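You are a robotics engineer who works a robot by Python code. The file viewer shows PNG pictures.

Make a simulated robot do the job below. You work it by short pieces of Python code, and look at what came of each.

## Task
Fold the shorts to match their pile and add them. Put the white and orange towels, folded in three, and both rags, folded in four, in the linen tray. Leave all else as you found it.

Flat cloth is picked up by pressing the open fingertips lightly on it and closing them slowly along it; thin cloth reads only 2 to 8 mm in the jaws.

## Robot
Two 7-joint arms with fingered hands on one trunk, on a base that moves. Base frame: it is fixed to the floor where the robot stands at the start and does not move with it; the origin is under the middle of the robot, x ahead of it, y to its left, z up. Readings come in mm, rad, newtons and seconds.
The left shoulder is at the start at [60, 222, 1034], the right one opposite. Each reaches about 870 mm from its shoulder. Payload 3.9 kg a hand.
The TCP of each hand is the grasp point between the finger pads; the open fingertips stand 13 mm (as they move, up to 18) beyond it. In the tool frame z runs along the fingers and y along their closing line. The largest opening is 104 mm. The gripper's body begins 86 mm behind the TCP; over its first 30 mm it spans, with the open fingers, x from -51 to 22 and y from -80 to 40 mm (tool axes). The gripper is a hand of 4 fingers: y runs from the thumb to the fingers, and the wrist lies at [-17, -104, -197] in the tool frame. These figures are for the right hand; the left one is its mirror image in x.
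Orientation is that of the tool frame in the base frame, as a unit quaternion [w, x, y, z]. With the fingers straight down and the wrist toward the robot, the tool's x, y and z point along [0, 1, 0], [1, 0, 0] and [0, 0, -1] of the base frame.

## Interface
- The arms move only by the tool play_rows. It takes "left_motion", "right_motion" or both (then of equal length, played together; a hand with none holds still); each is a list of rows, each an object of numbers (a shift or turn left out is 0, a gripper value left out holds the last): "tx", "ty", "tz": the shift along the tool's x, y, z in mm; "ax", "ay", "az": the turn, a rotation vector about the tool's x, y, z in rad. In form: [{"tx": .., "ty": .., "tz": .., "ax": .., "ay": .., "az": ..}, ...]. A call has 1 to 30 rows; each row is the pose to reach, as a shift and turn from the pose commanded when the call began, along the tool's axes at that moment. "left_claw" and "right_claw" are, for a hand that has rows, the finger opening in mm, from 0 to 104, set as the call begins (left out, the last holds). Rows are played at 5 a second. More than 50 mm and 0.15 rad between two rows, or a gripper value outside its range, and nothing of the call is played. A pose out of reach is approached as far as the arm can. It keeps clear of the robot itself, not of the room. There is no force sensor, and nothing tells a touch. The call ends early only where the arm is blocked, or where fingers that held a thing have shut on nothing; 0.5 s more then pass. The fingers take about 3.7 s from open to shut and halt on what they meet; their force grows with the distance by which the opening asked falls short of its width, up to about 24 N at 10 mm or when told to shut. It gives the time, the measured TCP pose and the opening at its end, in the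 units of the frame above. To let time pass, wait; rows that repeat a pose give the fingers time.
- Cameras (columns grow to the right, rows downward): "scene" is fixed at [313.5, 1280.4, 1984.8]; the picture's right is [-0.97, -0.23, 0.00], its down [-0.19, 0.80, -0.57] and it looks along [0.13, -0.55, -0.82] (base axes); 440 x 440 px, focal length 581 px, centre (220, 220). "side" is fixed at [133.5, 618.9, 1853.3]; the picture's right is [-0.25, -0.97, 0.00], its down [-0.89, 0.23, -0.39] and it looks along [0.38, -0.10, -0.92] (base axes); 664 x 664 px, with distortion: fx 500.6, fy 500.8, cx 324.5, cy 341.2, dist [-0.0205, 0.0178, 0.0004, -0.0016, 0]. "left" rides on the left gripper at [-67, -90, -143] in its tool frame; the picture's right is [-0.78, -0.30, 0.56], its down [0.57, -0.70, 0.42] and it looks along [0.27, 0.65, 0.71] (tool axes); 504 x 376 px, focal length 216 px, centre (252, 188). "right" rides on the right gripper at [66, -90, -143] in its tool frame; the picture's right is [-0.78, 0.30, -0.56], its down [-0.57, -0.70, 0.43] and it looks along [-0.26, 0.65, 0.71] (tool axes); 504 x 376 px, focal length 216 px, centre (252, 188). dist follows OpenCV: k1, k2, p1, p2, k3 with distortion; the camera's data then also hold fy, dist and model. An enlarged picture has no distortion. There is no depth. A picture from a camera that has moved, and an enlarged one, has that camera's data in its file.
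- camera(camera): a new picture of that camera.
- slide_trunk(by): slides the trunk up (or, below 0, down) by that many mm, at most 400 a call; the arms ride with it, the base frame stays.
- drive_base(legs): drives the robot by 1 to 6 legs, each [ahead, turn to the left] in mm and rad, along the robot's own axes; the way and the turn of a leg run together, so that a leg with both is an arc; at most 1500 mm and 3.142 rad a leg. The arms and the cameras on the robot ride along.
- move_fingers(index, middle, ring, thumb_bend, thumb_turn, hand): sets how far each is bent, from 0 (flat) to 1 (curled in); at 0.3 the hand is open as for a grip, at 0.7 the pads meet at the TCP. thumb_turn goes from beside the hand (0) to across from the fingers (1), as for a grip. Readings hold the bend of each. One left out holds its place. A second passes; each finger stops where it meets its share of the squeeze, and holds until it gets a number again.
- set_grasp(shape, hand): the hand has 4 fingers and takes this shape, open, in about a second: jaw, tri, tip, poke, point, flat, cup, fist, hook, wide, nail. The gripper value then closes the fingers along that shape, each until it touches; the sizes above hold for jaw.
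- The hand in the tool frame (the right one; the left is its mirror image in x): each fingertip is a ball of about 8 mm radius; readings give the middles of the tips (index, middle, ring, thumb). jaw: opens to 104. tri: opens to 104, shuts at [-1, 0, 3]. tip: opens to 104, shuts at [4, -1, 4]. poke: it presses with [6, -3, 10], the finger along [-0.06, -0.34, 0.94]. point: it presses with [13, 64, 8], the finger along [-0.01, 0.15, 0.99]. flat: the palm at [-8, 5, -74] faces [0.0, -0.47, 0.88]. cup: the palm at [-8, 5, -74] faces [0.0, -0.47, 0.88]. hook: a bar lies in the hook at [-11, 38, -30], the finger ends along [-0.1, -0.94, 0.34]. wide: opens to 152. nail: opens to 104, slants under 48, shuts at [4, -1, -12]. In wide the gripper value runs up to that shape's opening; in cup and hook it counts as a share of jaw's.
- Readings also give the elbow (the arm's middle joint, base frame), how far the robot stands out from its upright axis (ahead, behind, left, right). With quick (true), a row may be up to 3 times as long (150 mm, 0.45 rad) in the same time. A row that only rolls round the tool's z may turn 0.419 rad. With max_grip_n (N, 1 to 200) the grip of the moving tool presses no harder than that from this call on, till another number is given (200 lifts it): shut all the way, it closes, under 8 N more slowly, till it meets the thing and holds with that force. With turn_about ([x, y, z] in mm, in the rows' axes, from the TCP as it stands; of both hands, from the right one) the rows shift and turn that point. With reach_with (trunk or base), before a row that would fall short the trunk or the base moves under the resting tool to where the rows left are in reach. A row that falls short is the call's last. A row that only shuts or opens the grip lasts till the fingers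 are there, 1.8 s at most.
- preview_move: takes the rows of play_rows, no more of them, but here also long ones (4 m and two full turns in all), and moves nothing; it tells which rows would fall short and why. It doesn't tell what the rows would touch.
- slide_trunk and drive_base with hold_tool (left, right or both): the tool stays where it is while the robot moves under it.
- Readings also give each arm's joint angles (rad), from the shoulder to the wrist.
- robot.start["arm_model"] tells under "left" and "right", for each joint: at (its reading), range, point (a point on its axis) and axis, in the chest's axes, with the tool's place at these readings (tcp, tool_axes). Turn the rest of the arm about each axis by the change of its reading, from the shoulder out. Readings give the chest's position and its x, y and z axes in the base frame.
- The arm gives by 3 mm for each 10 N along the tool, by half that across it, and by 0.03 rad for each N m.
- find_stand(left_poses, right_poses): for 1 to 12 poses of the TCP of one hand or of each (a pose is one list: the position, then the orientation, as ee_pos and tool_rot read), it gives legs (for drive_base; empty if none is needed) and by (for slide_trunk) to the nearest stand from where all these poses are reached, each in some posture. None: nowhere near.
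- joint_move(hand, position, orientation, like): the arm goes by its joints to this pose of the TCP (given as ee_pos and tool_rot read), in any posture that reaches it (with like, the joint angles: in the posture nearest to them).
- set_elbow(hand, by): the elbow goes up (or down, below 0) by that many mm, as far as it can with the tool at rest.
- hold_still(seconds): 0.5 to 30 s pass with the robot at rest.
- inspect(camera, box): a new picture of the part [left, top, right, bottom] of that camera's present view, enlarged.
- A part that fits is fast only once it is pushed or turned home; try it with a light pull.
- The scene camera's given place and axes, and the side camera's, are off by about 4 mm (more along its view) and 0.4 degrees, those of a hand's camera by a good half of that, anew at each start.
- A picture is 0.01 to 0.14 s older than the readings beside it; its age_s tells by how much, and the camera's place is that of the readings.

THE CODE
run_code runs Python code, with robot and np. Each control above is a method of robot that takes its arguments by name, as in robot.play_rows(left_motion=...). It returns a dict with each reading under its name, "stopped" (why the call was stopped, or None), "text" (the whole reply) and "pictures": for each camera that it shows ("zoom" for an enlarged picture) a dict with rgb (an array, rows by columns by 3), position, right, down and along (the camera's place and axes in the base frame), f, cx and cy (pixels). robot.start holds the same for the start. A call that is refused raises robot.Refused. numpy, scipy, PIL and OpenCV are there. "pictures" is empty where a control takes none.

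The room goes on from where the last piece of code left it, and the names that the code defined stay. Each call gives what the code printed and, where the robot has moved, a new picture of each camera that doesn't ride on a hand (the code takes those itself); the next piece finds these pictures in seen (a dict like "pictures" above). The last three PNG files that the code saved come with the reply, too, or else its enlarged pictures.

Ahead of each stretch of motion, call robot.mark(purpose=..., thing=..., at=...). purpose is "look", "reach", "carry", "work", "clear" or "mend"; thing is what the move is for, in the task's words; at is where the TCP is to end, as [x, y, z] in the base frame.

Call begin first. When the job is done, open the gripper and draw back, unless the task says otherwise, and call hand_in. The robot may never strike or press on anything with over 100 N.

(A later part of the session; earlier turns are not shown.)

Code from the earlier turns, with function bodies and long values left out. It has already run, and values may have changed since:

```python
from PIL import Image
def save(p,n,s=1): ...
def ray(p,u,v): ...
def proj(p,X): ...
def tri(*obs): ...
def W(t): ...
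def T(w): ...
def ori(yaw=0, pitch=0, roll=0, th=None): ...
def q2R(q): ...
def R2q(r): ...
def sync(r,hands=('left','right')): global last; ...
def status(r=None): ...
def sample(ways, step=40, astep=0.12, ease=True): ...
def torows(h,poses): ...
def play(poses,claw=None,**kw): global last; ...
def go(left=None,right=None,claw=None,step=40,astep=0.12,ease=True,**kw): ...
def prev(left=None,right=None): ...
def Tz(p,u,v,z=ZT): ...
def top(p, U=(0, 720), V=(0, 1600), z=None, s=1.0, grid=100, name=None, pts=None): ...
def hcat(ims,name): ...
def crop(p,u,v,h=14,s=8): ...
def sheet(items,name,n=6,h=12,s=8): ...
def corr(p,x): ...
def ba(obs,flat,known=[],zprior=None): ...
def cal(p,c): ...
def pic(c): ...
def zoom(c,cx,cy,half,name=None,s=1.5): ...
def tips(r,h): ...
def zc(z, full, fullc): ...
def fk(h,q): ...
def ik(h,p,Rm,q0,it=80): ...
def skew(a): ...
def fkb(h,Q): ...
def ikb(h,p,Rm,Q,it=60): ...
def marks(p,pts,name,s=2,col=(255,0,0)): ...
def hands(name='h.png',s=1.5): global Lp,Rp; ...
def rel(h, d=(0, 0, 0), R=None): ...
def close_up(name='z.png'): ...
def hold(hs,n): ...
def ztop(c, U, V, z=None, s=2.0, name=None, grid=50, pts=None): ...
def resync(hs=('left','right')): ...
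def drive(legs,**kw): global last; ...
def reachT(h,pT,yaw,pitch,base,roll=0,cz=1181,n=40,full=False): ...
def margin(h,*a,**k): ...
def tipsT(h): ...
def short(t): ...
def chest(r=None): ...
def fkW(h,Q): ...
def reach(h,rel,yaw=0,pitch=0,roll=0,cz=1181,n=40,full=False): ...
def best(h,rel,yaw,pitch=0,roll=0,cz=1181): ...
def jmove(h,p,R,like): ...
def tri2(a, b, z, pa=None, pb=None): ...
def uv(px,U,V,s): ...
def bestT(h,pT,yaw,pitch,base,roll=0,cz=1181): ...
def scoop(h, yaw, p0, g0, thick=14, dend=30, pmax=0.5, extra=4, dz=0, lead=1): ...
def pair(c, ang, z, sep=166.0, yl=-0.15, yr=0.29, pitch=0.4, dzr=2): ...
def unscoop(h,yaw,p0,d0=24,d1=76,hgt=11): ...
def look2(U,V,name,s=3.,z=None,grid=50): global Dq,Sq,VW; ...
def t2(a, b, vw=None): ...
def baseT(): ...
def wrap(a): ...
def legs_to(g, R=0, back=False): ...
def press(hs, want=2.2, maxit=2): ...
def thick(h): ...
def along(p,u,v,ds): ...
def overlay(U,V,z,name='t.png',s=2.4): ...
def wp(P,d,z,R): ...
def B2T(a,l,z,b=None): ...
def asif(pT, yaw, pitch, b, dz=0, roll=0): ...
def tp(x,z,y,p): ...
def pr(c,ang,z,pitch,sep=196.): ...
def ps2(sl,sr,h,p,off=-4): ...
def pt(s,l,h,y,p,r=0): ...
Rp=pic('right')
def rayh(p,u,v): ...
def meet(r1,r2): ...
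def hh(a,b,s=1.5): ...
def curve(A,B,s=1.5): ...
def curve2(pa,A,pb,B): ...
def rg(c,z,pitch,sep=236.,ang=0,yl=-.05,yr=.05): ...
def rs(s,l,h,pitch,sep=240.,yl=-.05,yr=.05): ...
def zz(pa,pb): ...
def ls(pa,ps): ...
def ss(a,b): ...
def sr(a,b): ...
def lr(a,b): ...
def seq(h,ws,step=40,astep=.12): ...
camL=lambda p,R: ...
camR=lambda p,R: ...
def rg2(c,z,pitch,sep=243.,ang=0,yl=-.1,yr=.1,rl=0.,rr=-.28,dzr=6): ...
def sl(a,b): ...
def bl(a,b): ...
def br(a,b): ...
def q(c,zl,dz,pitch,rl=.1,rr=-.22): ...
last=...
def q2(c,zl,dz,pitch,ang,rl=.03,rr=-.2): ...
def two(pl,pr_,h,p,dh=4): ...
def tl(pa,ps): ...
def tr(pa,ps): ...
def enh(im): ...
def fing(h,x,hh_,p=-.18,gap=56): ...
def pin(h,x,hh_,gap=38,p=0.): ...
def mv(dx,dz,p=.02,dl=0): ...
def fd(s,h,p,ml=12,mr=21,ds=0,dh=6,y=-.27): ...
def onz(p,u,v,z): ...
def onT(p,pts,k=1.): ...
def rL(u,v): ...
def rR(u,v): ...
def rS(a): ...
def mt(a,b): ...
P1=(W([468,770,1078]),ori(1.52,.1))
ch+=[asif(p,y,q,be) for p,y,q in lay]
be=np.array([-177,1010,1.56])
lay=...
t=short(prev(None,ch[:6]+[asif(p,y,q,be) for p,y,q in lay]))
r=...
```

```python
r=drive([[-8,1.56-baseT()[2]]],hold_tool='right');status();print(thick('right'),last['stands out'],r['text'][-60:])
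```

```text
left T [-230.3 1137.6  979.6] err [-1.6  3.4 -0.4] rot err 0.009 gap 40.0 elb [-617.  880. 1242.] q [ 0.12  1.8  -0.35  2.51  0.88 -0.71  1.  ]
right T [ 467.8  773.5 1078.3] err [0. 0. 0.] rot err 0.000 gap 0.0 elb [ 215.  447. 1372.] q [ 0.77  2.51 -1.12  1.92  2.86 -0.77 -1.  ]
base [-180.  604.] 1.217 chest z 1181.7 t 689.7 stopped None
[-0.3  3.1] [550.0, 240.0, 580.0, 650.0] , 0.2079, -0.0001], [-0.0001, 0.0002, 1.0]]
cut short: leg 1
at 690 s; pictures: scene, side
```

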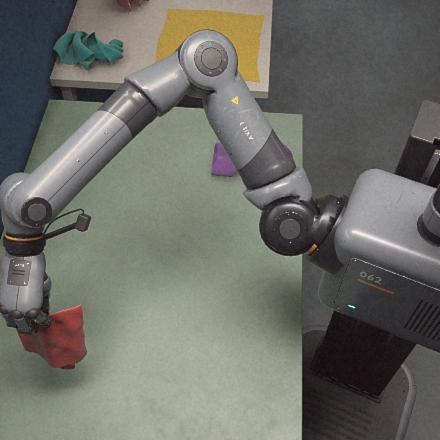

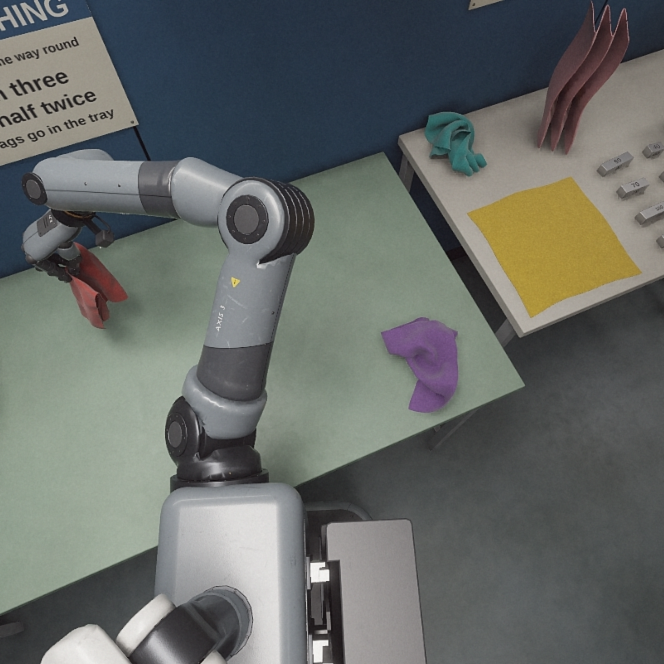

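```python
am=robot.start['arm_model']['right'];print(am if not isinstance(am,dict) else {k:(v.get('range') if isinstance(v,dict) else (str(v)[:700])) for k,v in am.items()})
for bv,v0 in((930,1225),(960,1235),(1000,1240)):
    be=np.array([-177,bv,1.56])
    lay=[([470,v0,1023],1.57,0),([470,v0+60,985],1.57,-.1),([470,v0+130,935],1.57,-.25),([470,v0+195,878],1.57,-.35),([470,v0+215,872],1.57,-.35),([470,v0+240,900],1.57,-.3)]
    print(bv,short(prev(None,[asif(p,y,q,be) for p,y,q in lay])))
```

```text
{'at': '[1.61268, 0.81769, -1.03777, 1.80519, -1.95826, 1.6441, -1.87152]', 'range': '[[-1.15192, 2.96706], [-0.40143, 2.56563], [-2.56563, 2.56563], [0.03491, 2.51327], [-2.86234, 2.86234], [-2.00713, 2.00713], [-3.00197, 3.00197]]', 'point': '[[69.9, -153.7, 0.1], [90.4, -216.9, 20.5], [165.7, -257.0, 36.2], [353.5, -324.6, 81.2], [402.4, -227.9, 113.6], [400.0, 11.2, 131.6], [433.3, 10.9, 87.8]]', 'axis': '[[0.0, -0.9554, 0.2954], [0.0419, -0.2951, -0.9545], [0.8682, -0.4621, 0.181], [-0.2874, -0.1708, 0.9425], [0.1918, 0.9538, 0.2314], [-0.7602, 0.2935, -0.5796], [0.605, -0.0053, -0.7962]]', 'slides': '[False, False, False, False, False, False, False]', 'tcp': '[505.3, 26.7, -64.7]', 'tool_axes': '[[0.0009, 1.0, -0.006], [1.0, -0.0009, 0.004], [0.004, -0.006, -1.0]]'}
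930 every row is in reach
960 every row is in reach
1000 right hand would fall short: row 1 (row 1: joint 2 at its end (1 is at the shoulder); short by 113.0 mm and 0.209 rad; another posture of the arm reaches the last pose; with reach_with the robot looks for a place from which the ro
at 695 s; pictures: scene, side
```

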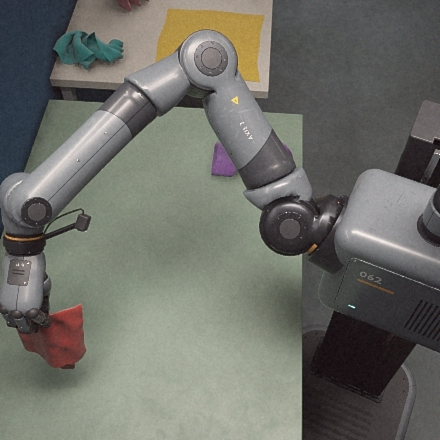

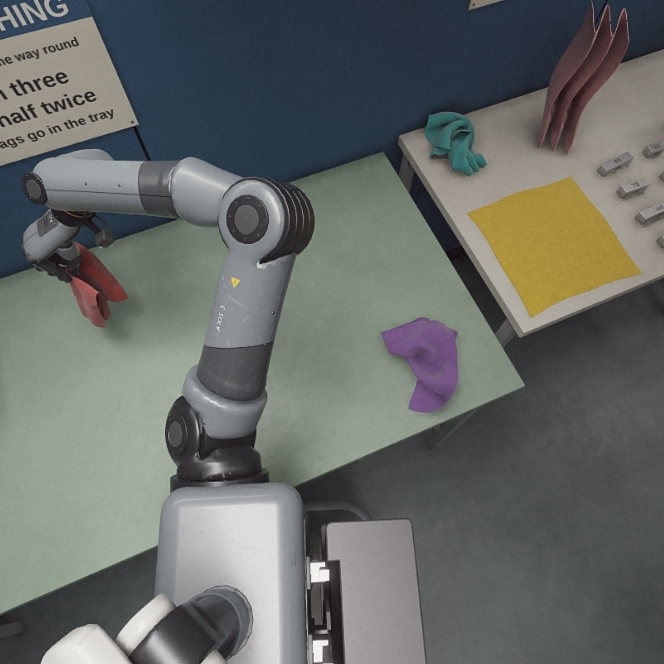

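```python
r=drive([[0,1.56-baseT()[2]],[322,0]]);status();print(thick('right'),last['stands out'],r['text'][-60:]);hands('h.png')
```

```text
left T [-399.8 1412.   980.5] err [-1.6  0.5  0.5] rot err 0.005 gap 40.0 elb [-678. 1042. 1242.] q [ 0.12  1.8  -0.35  2.51  0.88 -0.71  1.01]
right T [ 380.1 1302.4 1078.8] err [1.1 1.1 0.5] rot err 0.005 gap 0.0 elb [ 250.  912. 1372.] q [ 0.77  2.5  -1.12  1.92  2.85 -0.77 -0.99]
base [-176.  927.] 1.554 chest z 1181.7 t 702.6 stopped None
[-0.2  2.3] [540.0, 240.0, 580.0, 660.0] 0.0016], [-0.9913, -0.1313, 0.0001], [0.0003, -0.0016, 1.0]]
at 704 s; pictures: scene, side, h.png
```

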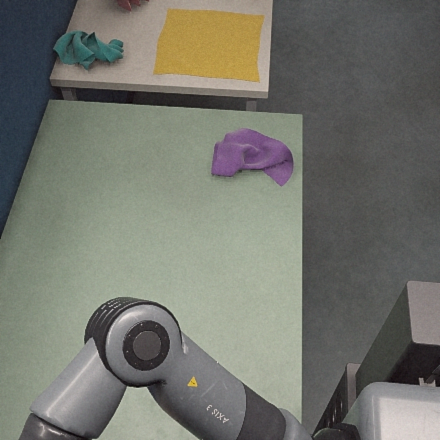

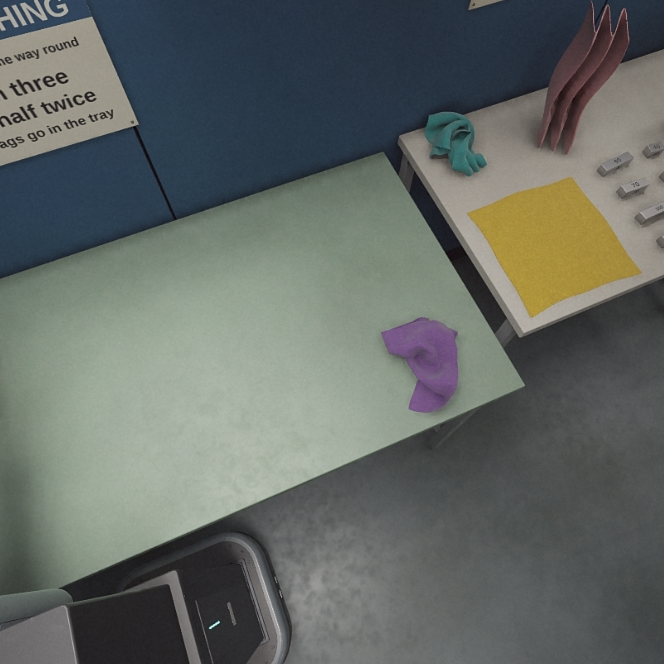

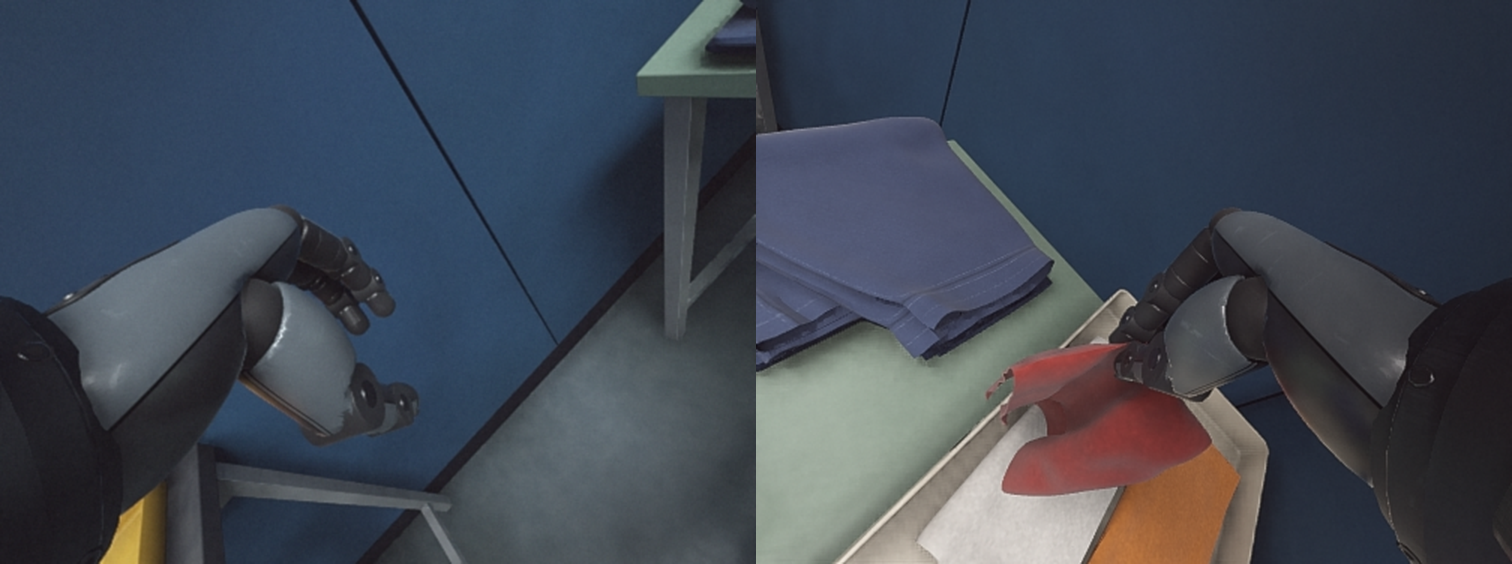

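```python
top(Rp,(330,720),(1060,1570),840,2.,50,'t.png')
y=1.52;v0=1232;U0=468
lay=[([U0-20,v0+5,1055],y+.1,.05),([U0,v0,1028],y,0),([U0,v0+30,1005],y,-.05),([U0,v0+62,985],y,-.1),([U0,v0+97,963],y,-.18),([U0,v0+130,935],y,-.25),([U0,v0+165,903],y,-.3),([U0,v0+195,881],y,-.35),([U0,v0+215,874],y,-.35),([U0,v0+235,885],y,-.3)]
LW=[(W(p),ori(a,b)) for p,a,b in lay]
print(short(prev(None,LW)))
```

```text
every row is in reach
at 708 s; pictures: scene, side, t.png
```

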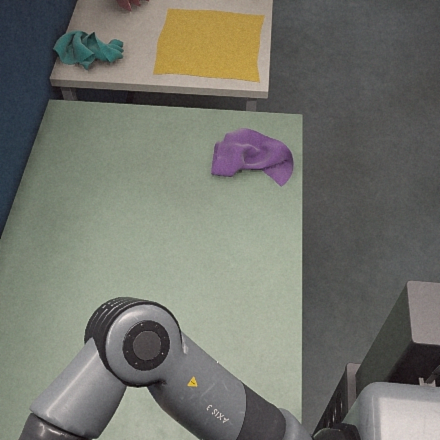

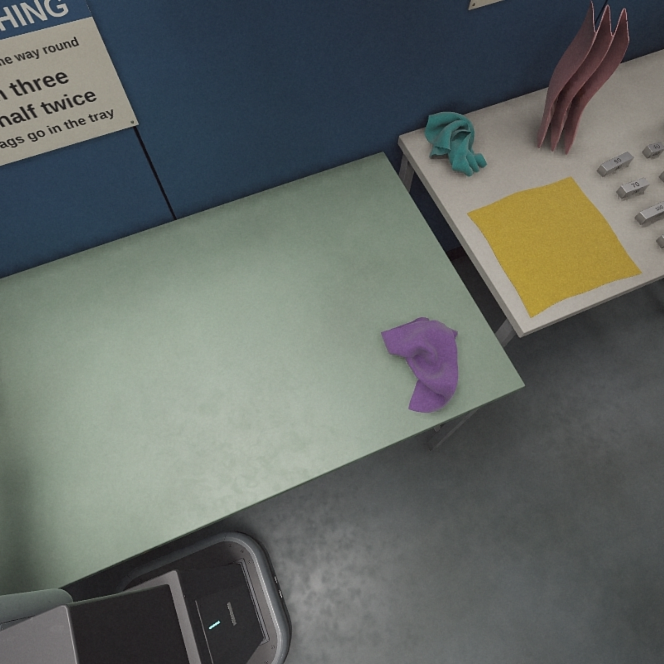

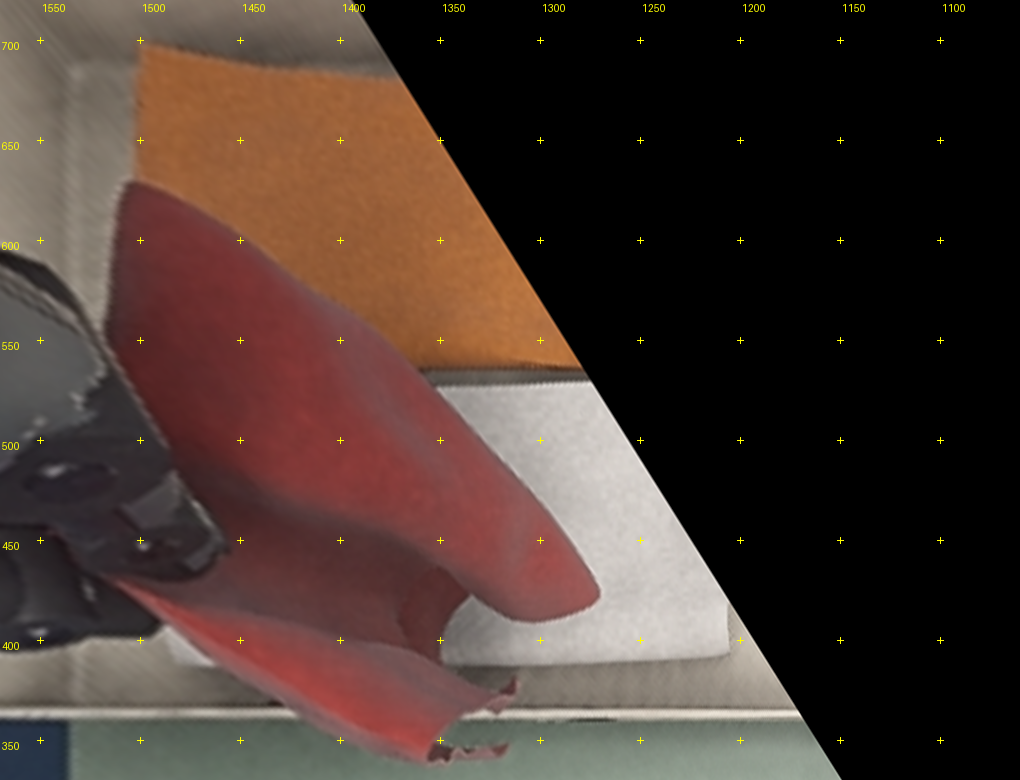

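```python
robot.mark(purpose='carry',thing='red rag',at=[float(x) for x in LW[8][0]])
go(right=LW[:6],step=26,astep=.1)
status();print(thick('right'));Rp=pic('right');save(Rp,'h.png',2.2)
```

```text
left T [-400.1 1413.5  979.6] err [-2.1  2.  -0.4] rot err 0.006 gap 40.0 elb [-678. 1042. 1242.] q [ 0.12  1.81 -0.35  2.51  0.88 -0.71  1.01]
right T [ 468.7 1365.   935.1] err [0.2 3.  0.1] rot err 0.007 gap 0.0 elb [ 326. 1021. 1273.] q [ 0.83  1.93 -1.25  1.56  2.03 -0.8  -0.22]
base [-176.  927.] 1.554 chest z 1181.0 t 711.6 stopped None
[-0.2  2.3]
at 712 s; pictures: scene, side, h.png
```

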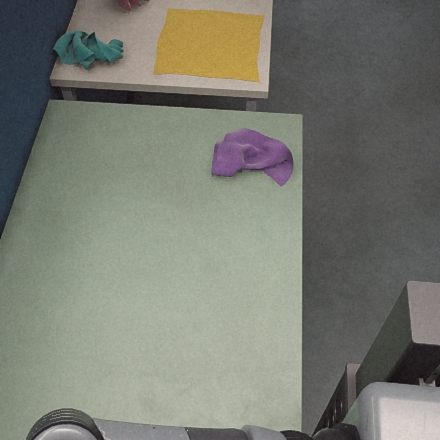

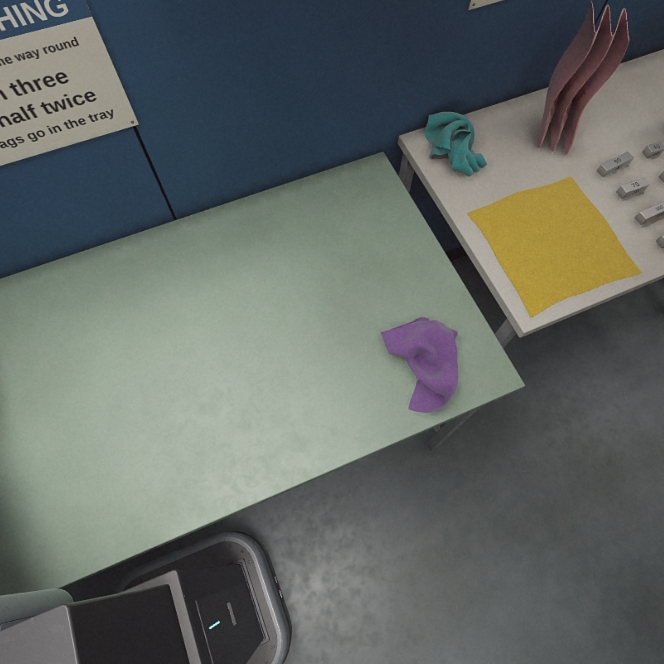

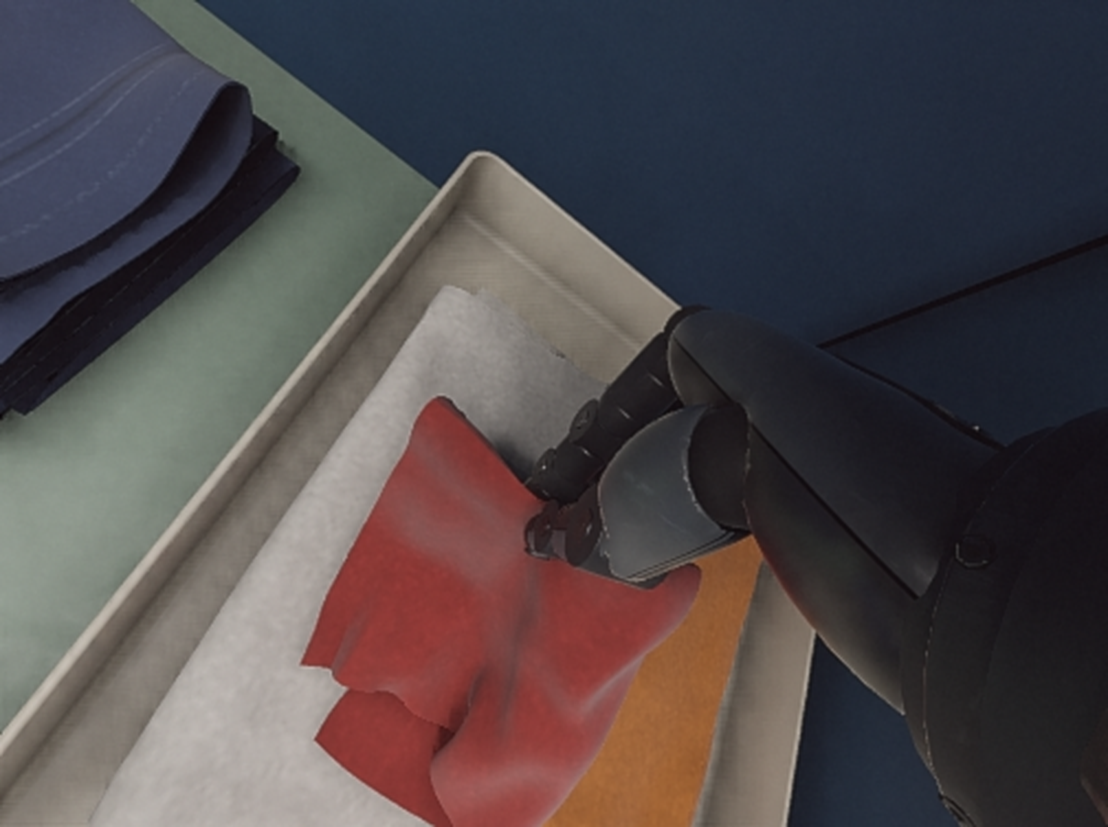

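```python
go(right=LW[6:9],step=26,astep=.1)
status();print(thick('right'));Rp=pic('right');save(Rp,'h.png',2.2);top(Rp,(350,600),(1270,1520),850,3.6,25,'t.png',list(tipsT('right')))
```

```text
left T [-400.1 1413.6  979.5] err [-2.1  2.1 -0.5] rot err 0.006 gap 40.0 elb [-678. 1042. 1242.] q [ 0.12  1.81 -0.35  2.51  0.88 -0.71  1.01]
right T [ 468.8 1449.8  874. ] err [0.4 2.9 0. ] rot err 0.007 gap 0.0 elb [ 318. 1123. 1192.] q [ 0.9   1.48 -1.22  1.08  1.86 -0.98 -0.23]
base [-176.  927.] 1.554 chest z 1181.0 t 713.5 stopped None
[-0.2  2.3]
at 713 s; pictures: scene, side, h.png, t.png
```

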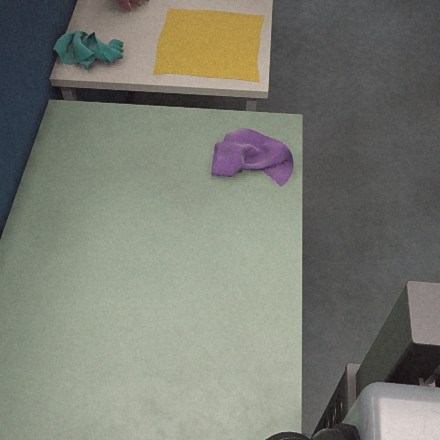

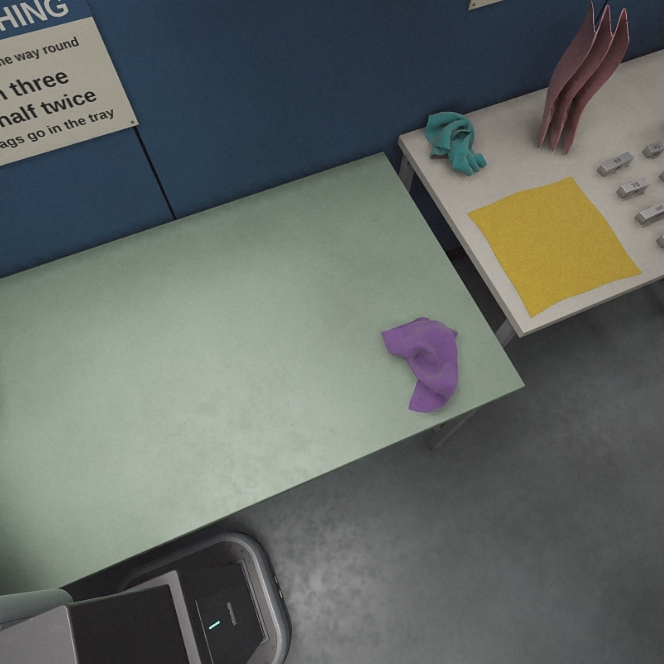

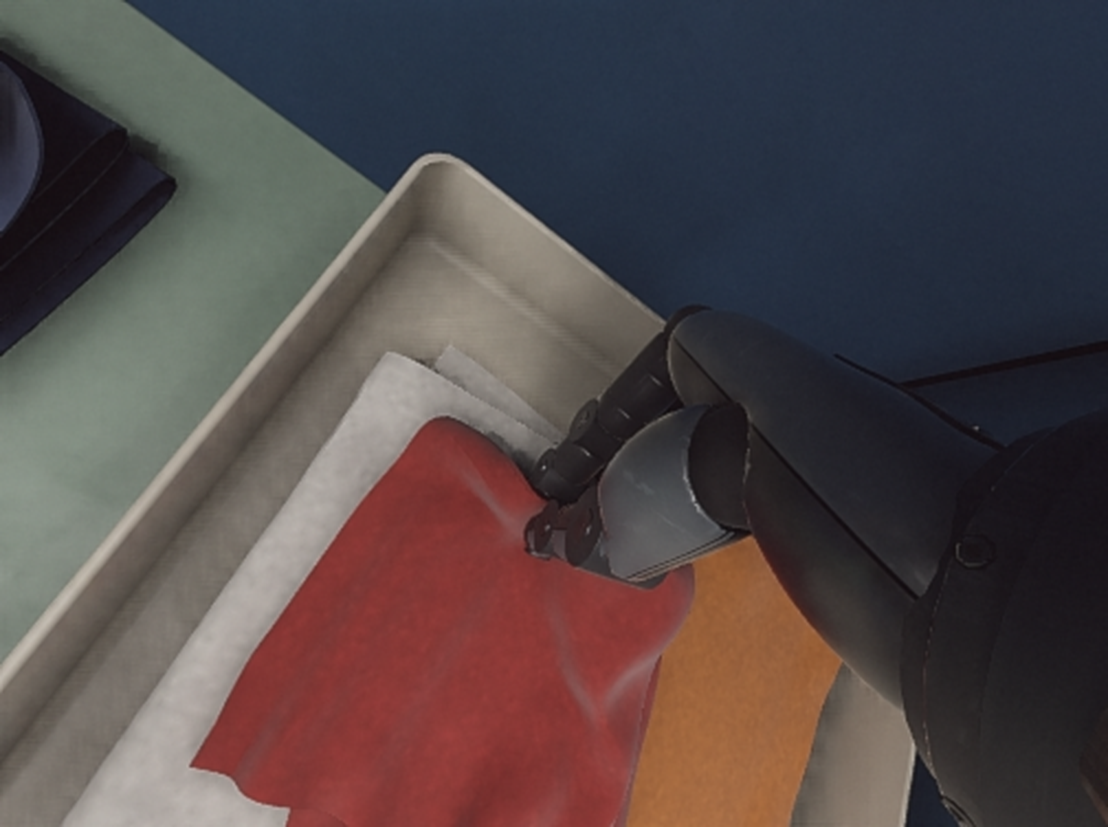

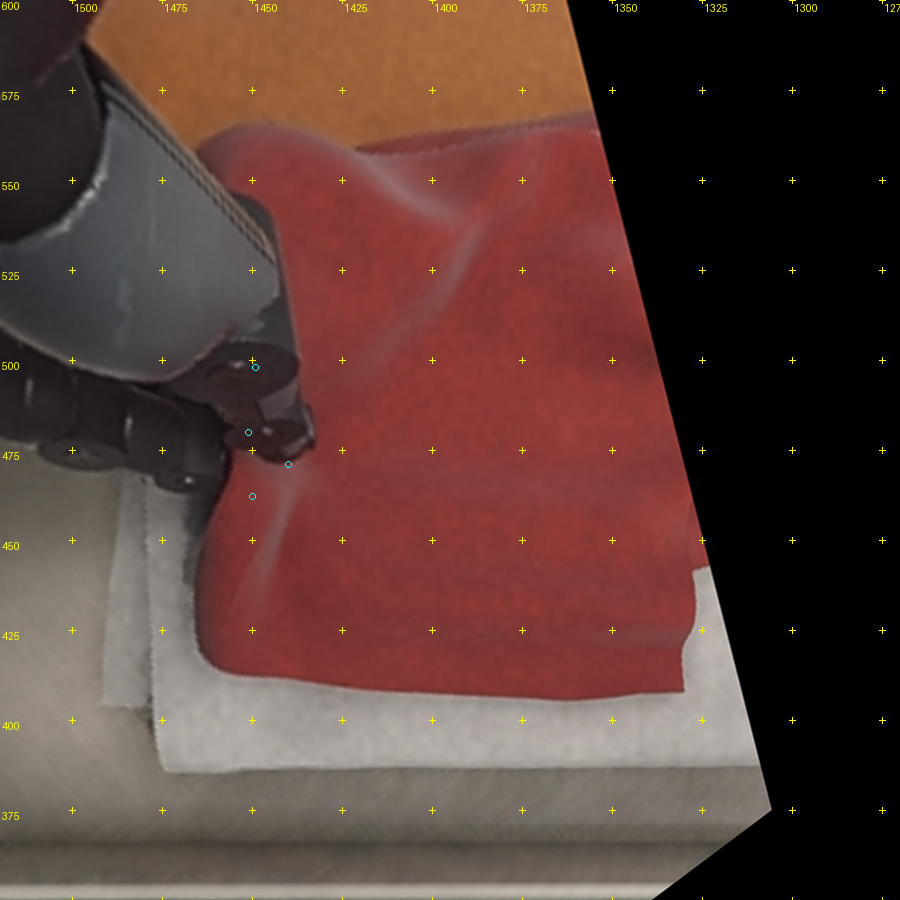

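```python
robot.mark(purpose='clear',thing='red rag',at=[float(x) for x in W([470,1370,1000])])
ws=[([U0,1447,873],y,-.35),([U0,1448,873],y,-.33),([U0,1450,875],y,-.3),([U0,1452,881],y,-.27),([U0,1453,895],y,-.22),([U0,1448,920],y,-.2),([U0,1430,950],y,-.2),([U0,1400,980],y,-.2),([U0,1375,995],y,-.2),([U0,1365,1000],y,-.2)]
play({'right':[(W(p),ori(a,b)) for p,a,b in ws]},claw=dict(right=30))
status();Rp=pic('right');save(Rp,'h.png',2.2);top(Rp,(350,600),(1250,1520),850,3.6,25,'t.png')
```

```text
left T [-399.9 1413.6  979.6] err [-1.9  2.1 -0.4] rot err 0.006 gap 40.0 elb [-678. 1042. 1242.] q [ 0.12  1.81 -0.35  2.51  0.88 -0.71  1.01]
right T [ 468.9 1367.7  999.2] err [ 0.5  2.8 -0.8] rot err 0.004 gap 30.6 elb [ 319. 1003. 1294.] q [ 0.82  2.03 -1.13  1.58  2.09 -0.88 -0.24]
base [-176.  927.] 1.554 chest z 1181.0 t 716.6 stopped None
at 717 s; pictures: scene, side, h.png, t.png
```

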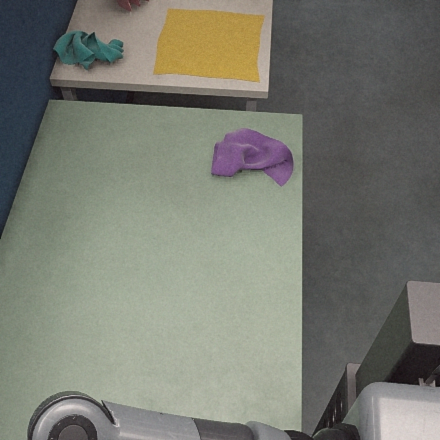

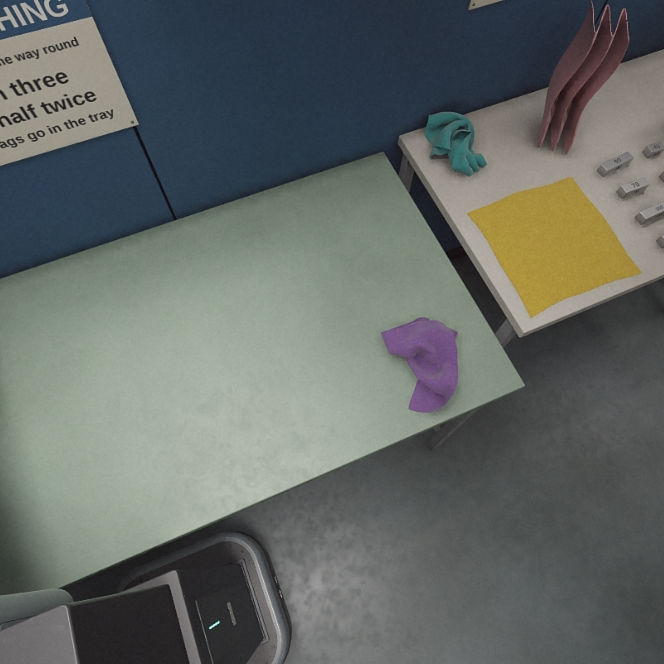

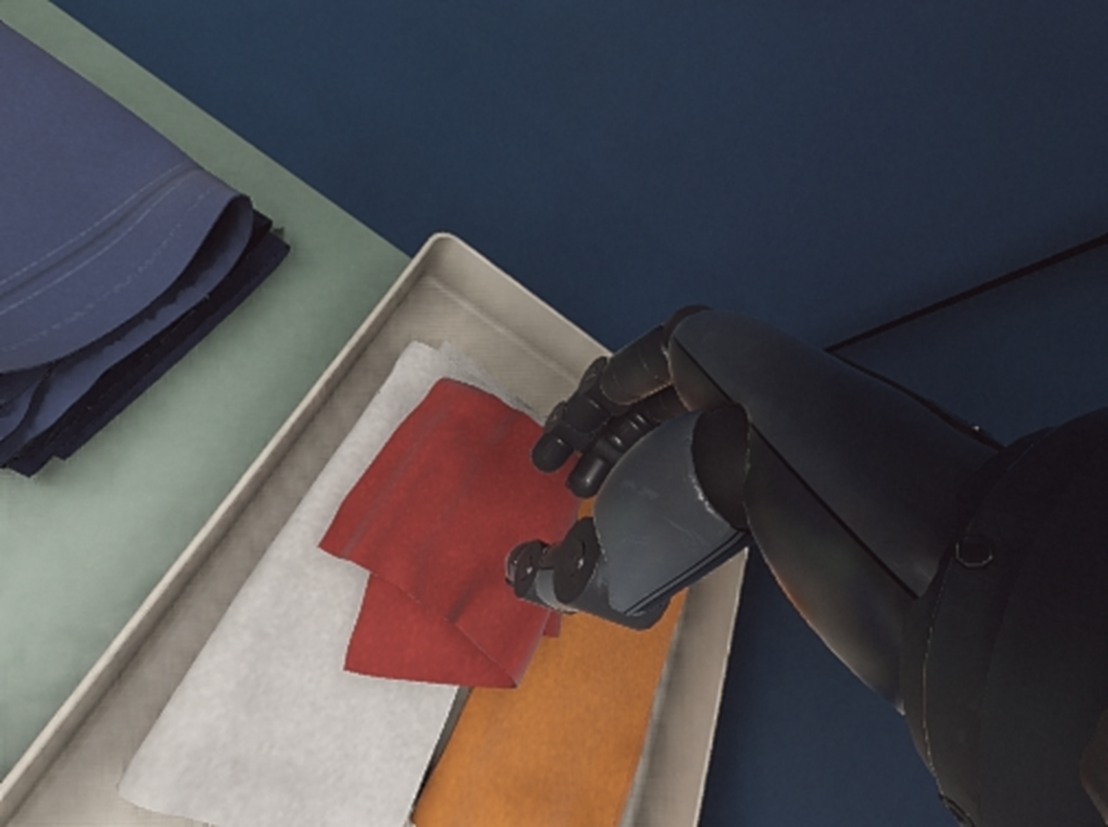

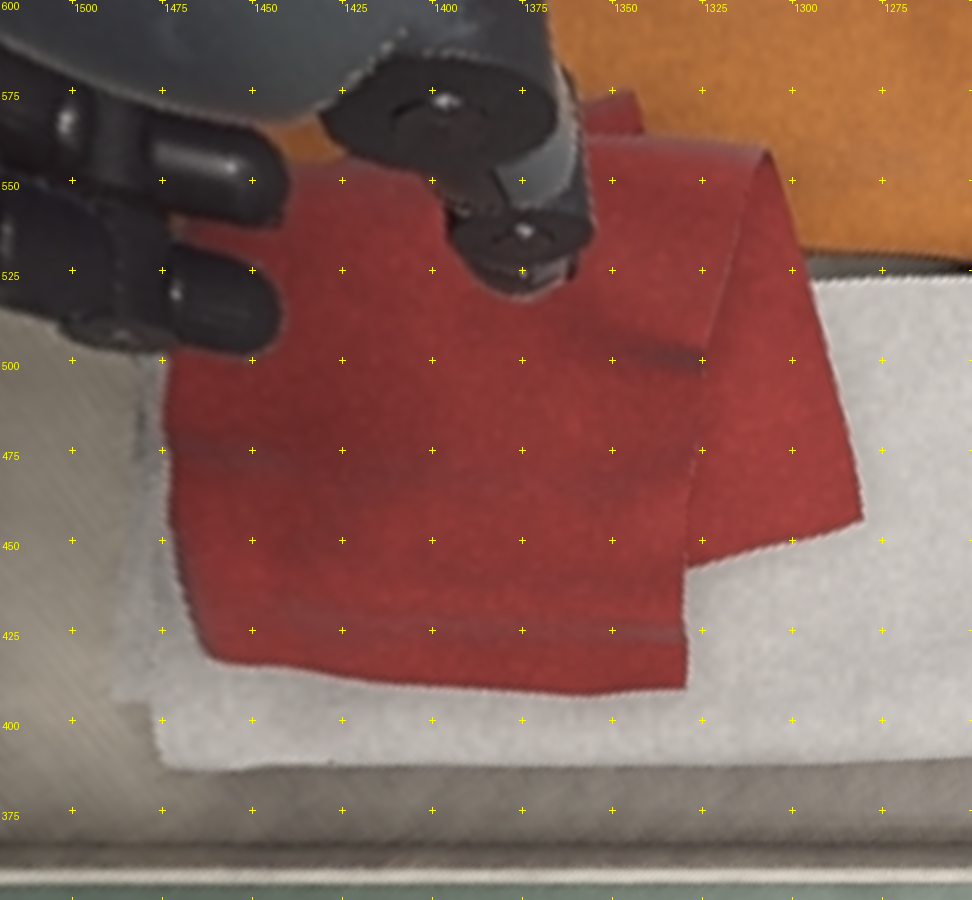

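```python
import time
def gam(p,g=.65,size=(1260,940)): return Image.fromarray(np.clip((p['rgb']/255.)**g*255,0,255).astype(np.uint8)).resize(size,Image.LANCZOS)
Za=zoom('right',205,245,80);gam(Za).save('z.png')
Zb=zoom('right',195,280,42);gam(Zb).save('a.png')
```

```text
at 717 s; pictures: z.png, a.png
```

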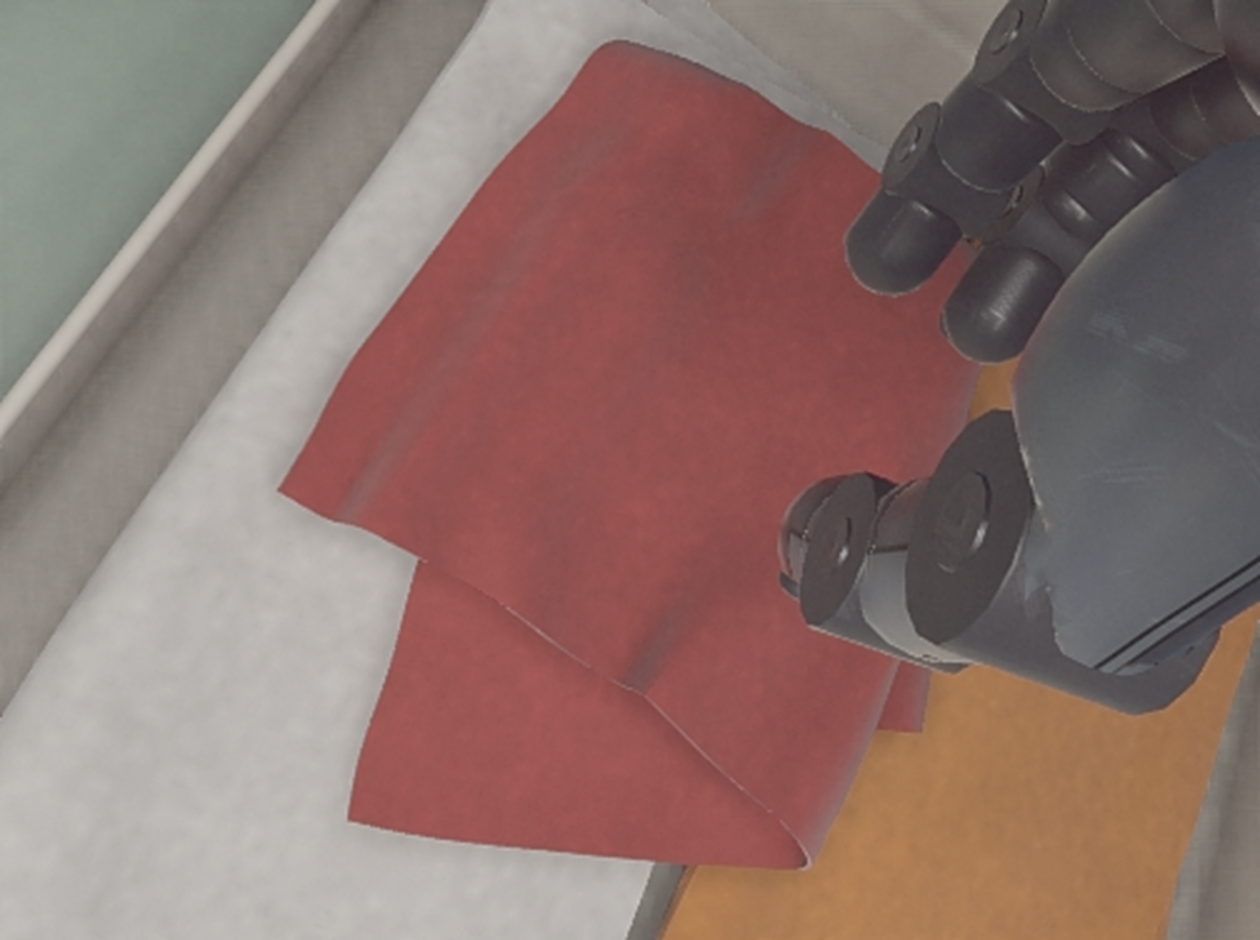

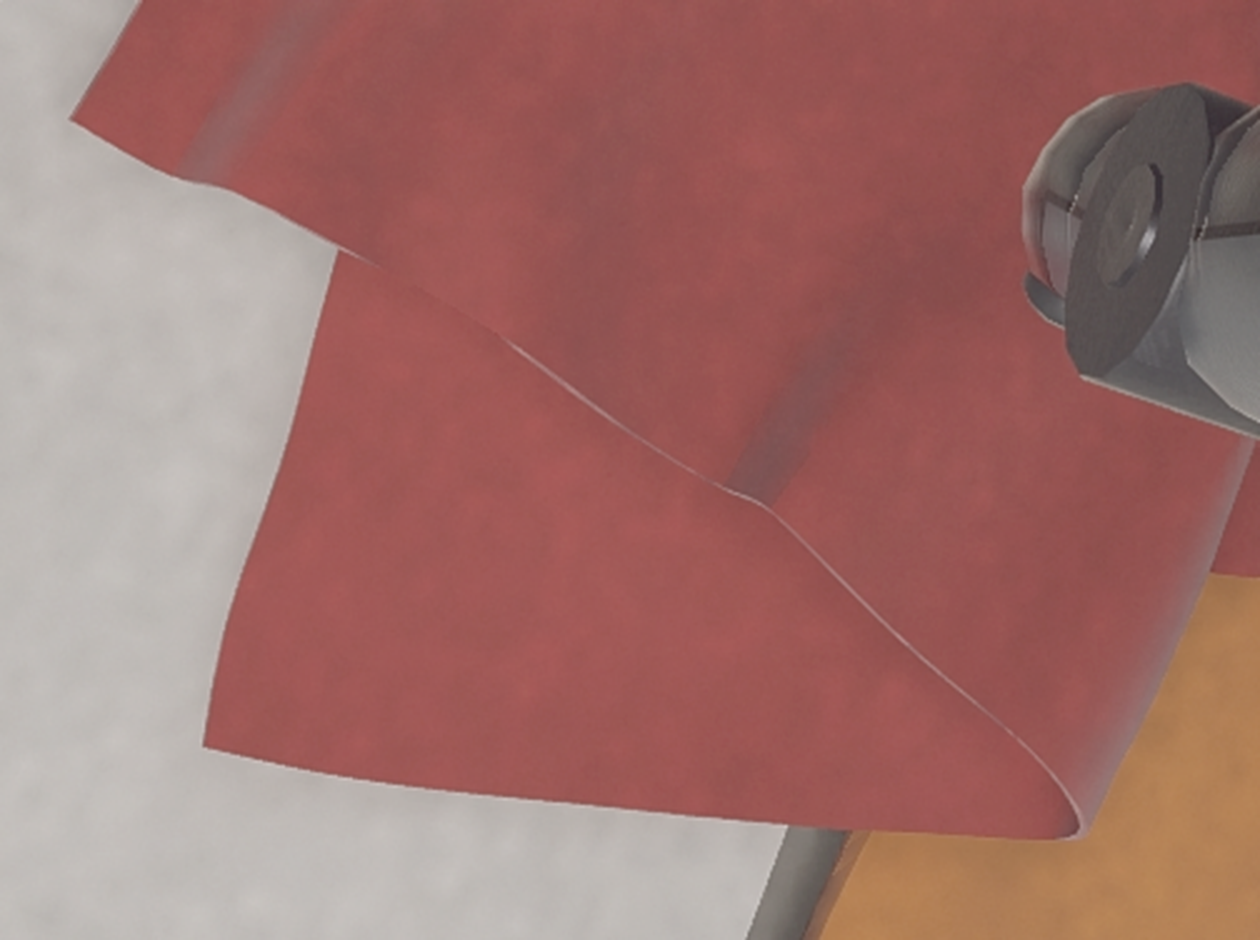

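```python
robot.mark(purpose='mend',thing='red rag',at=[float(x) for x in W([466,1294,850])])
r=robot.set_grasp(shape='poke',hand='right');last=r
print(r['right_fingertips'],r['right_finger_gap'],r['right_bend'])
tp=np.array(r['right_fingertips'][0])
def tipto(p,yaw,pitch,t=None):
    R=ori(yaw,pitch);return (W(p)-R.apply(tp if t is None else t),R)
w=[tipto([468,1325,935],1.55,.15),tipto([466,1294,872],1.6,.35)]
print(short(prev(None,w+[tipto([466,1294,842],1.6,.35),tipto([430,1320,842],1.6,.35)])))
```

```text
[[6.3, -5.5, 0.3], [-11.3, -3.2, -44.6], [-29.7, -7.1, -48.6], [19.0, 2.9, -34.1]] 0.0 [0.73, 0.92, 0.92, 1.0, 0.85]
right hand would fall short: row 3, 4 (row 3: joint 3, 5 at its end (1 is at the shoulder); short by 24.0 mm and 0.0 rad; another posture of the arm reaches the last pose; with reach_with the robot looks for a place from which the
at 718 s; pictures: scene, side
```

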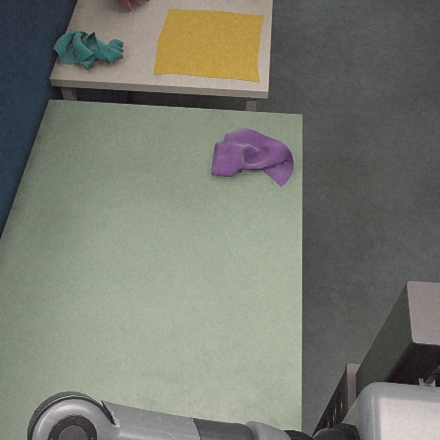

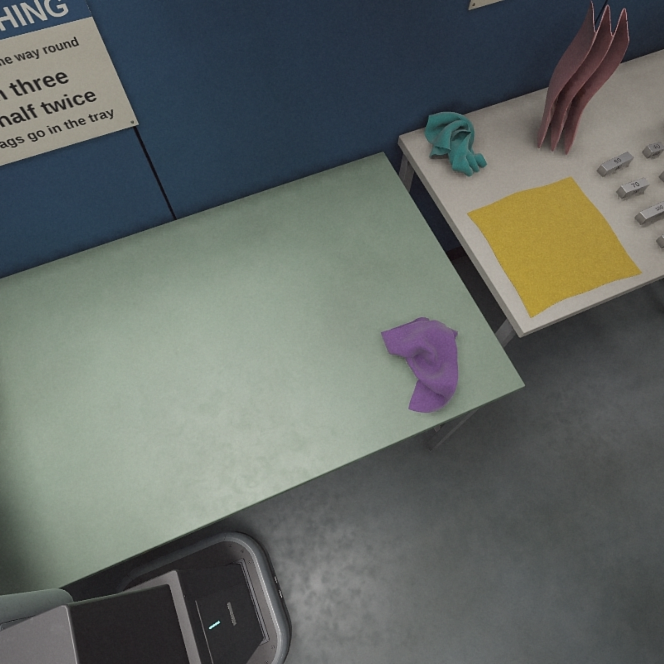

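```python
w=[tipto([468,1325,935],1.4,0),tipto([467,1294,872],1.3,.1)]
t=short(prev(None,w+[tipto([467,1294,840],1.3,.1),tipto([425,1325,840],1.3,.1)]));print(t)
if t.startswith('every'):
    go(right=w,step=30);status();print(tipsT('right'))
    Zc=zoom('right',215,250,80);gam(Zc).save('z.png');Rp=pic('right');top(Rp,(380,600),(1250,1450),843,4,25,'t.png',list(tipsT('right')))
```

```text
every row is in reach
left T [-400.1 1413.4  979.6] err [-2.1  1.9 -0.4] rot err 0.006 gap 40.0 elb [-678. 1042. 1242.] q [ 0.12  1.81 -0.35  2.51  0.88 -0.71  1.01]
right T [ 475.7 1300.3  873.4] err [0.7 2.9 0.6] rot err 0.008 gap 0.0 elb [ 311.  976. 1306.] q [ 0.71  2.14 -1.54  1.87  2.31 -0.04 -0.35]
base [-176.  927.] 1.554 chest z 1181.0 t 720.1 stopped None
[[ 469. 1304.  869.]
 [ 484. 1289.  919.]
 [ 501. 1280.  927.]
 [ 465. 1294.  913.]]
at 720 s; pictures: scene, side, z.png, t.png
```

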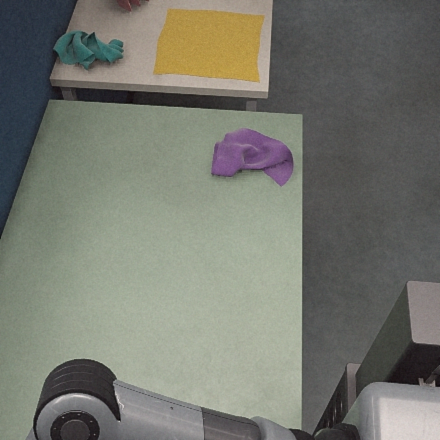

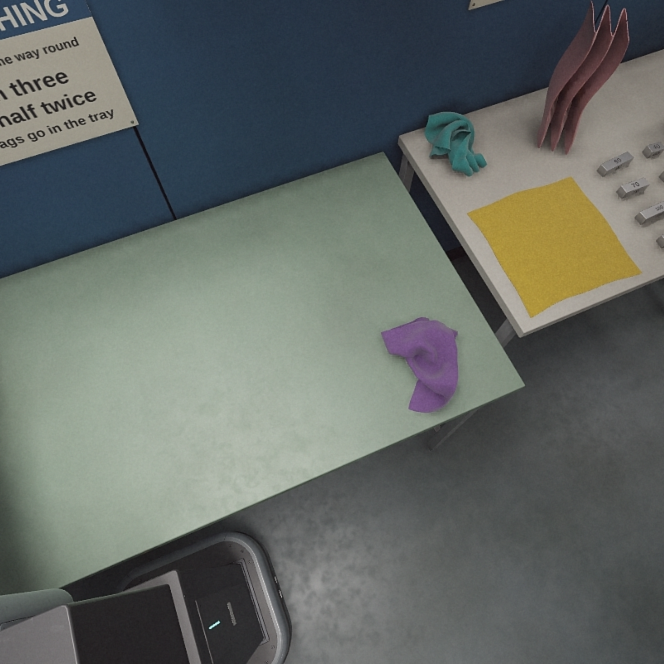

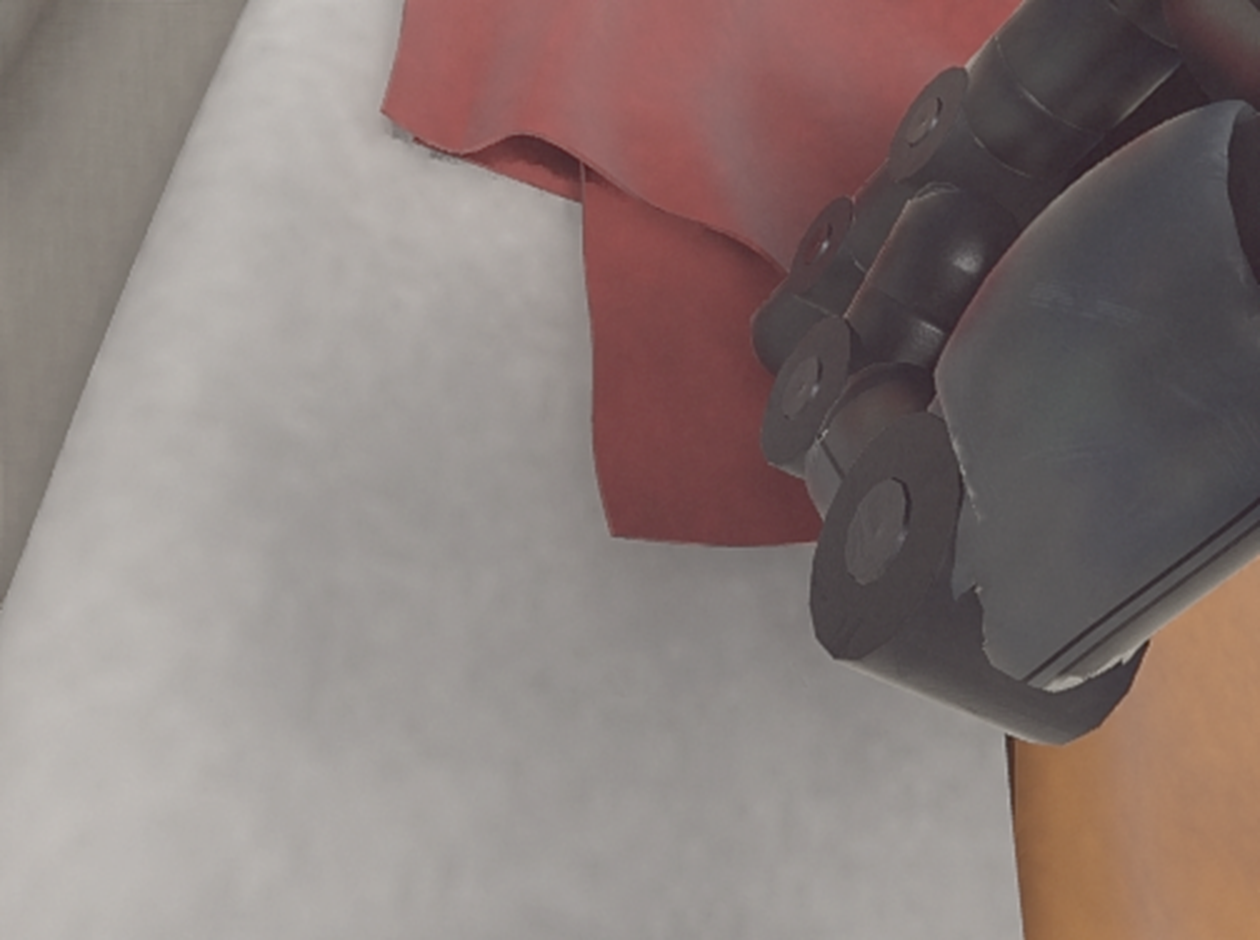

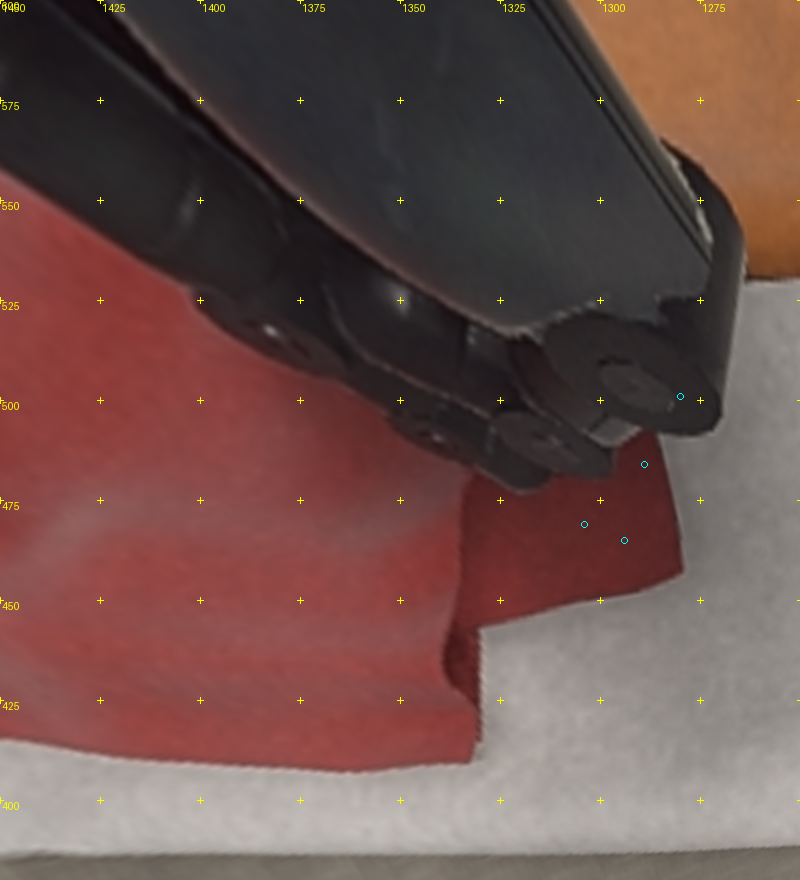

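```python
k=504/1260
print('corner',mt(rayh(Za,350*k,820*k),rayh(Zc,612*k,536*k)))
print('top corner',mt(rayh(Za,279*k,490*k),rayh(Zc,382*k,110*k)))
print(last['right_fingertips'])
```

```text
corner (array([ 461., 1282.,  840.]), np.float64(0.1))
top corner (array([ 412., 1332.,  846.]), np.float64(0.4))
[[7.2, 1.1, 4.2], [-10.8, -4.2, -46.7], [-29.8, -7.7, -54.6], [8.6, -4.7, -40.1]]
at 720 s; pictures: none, as the robot has not moved
```

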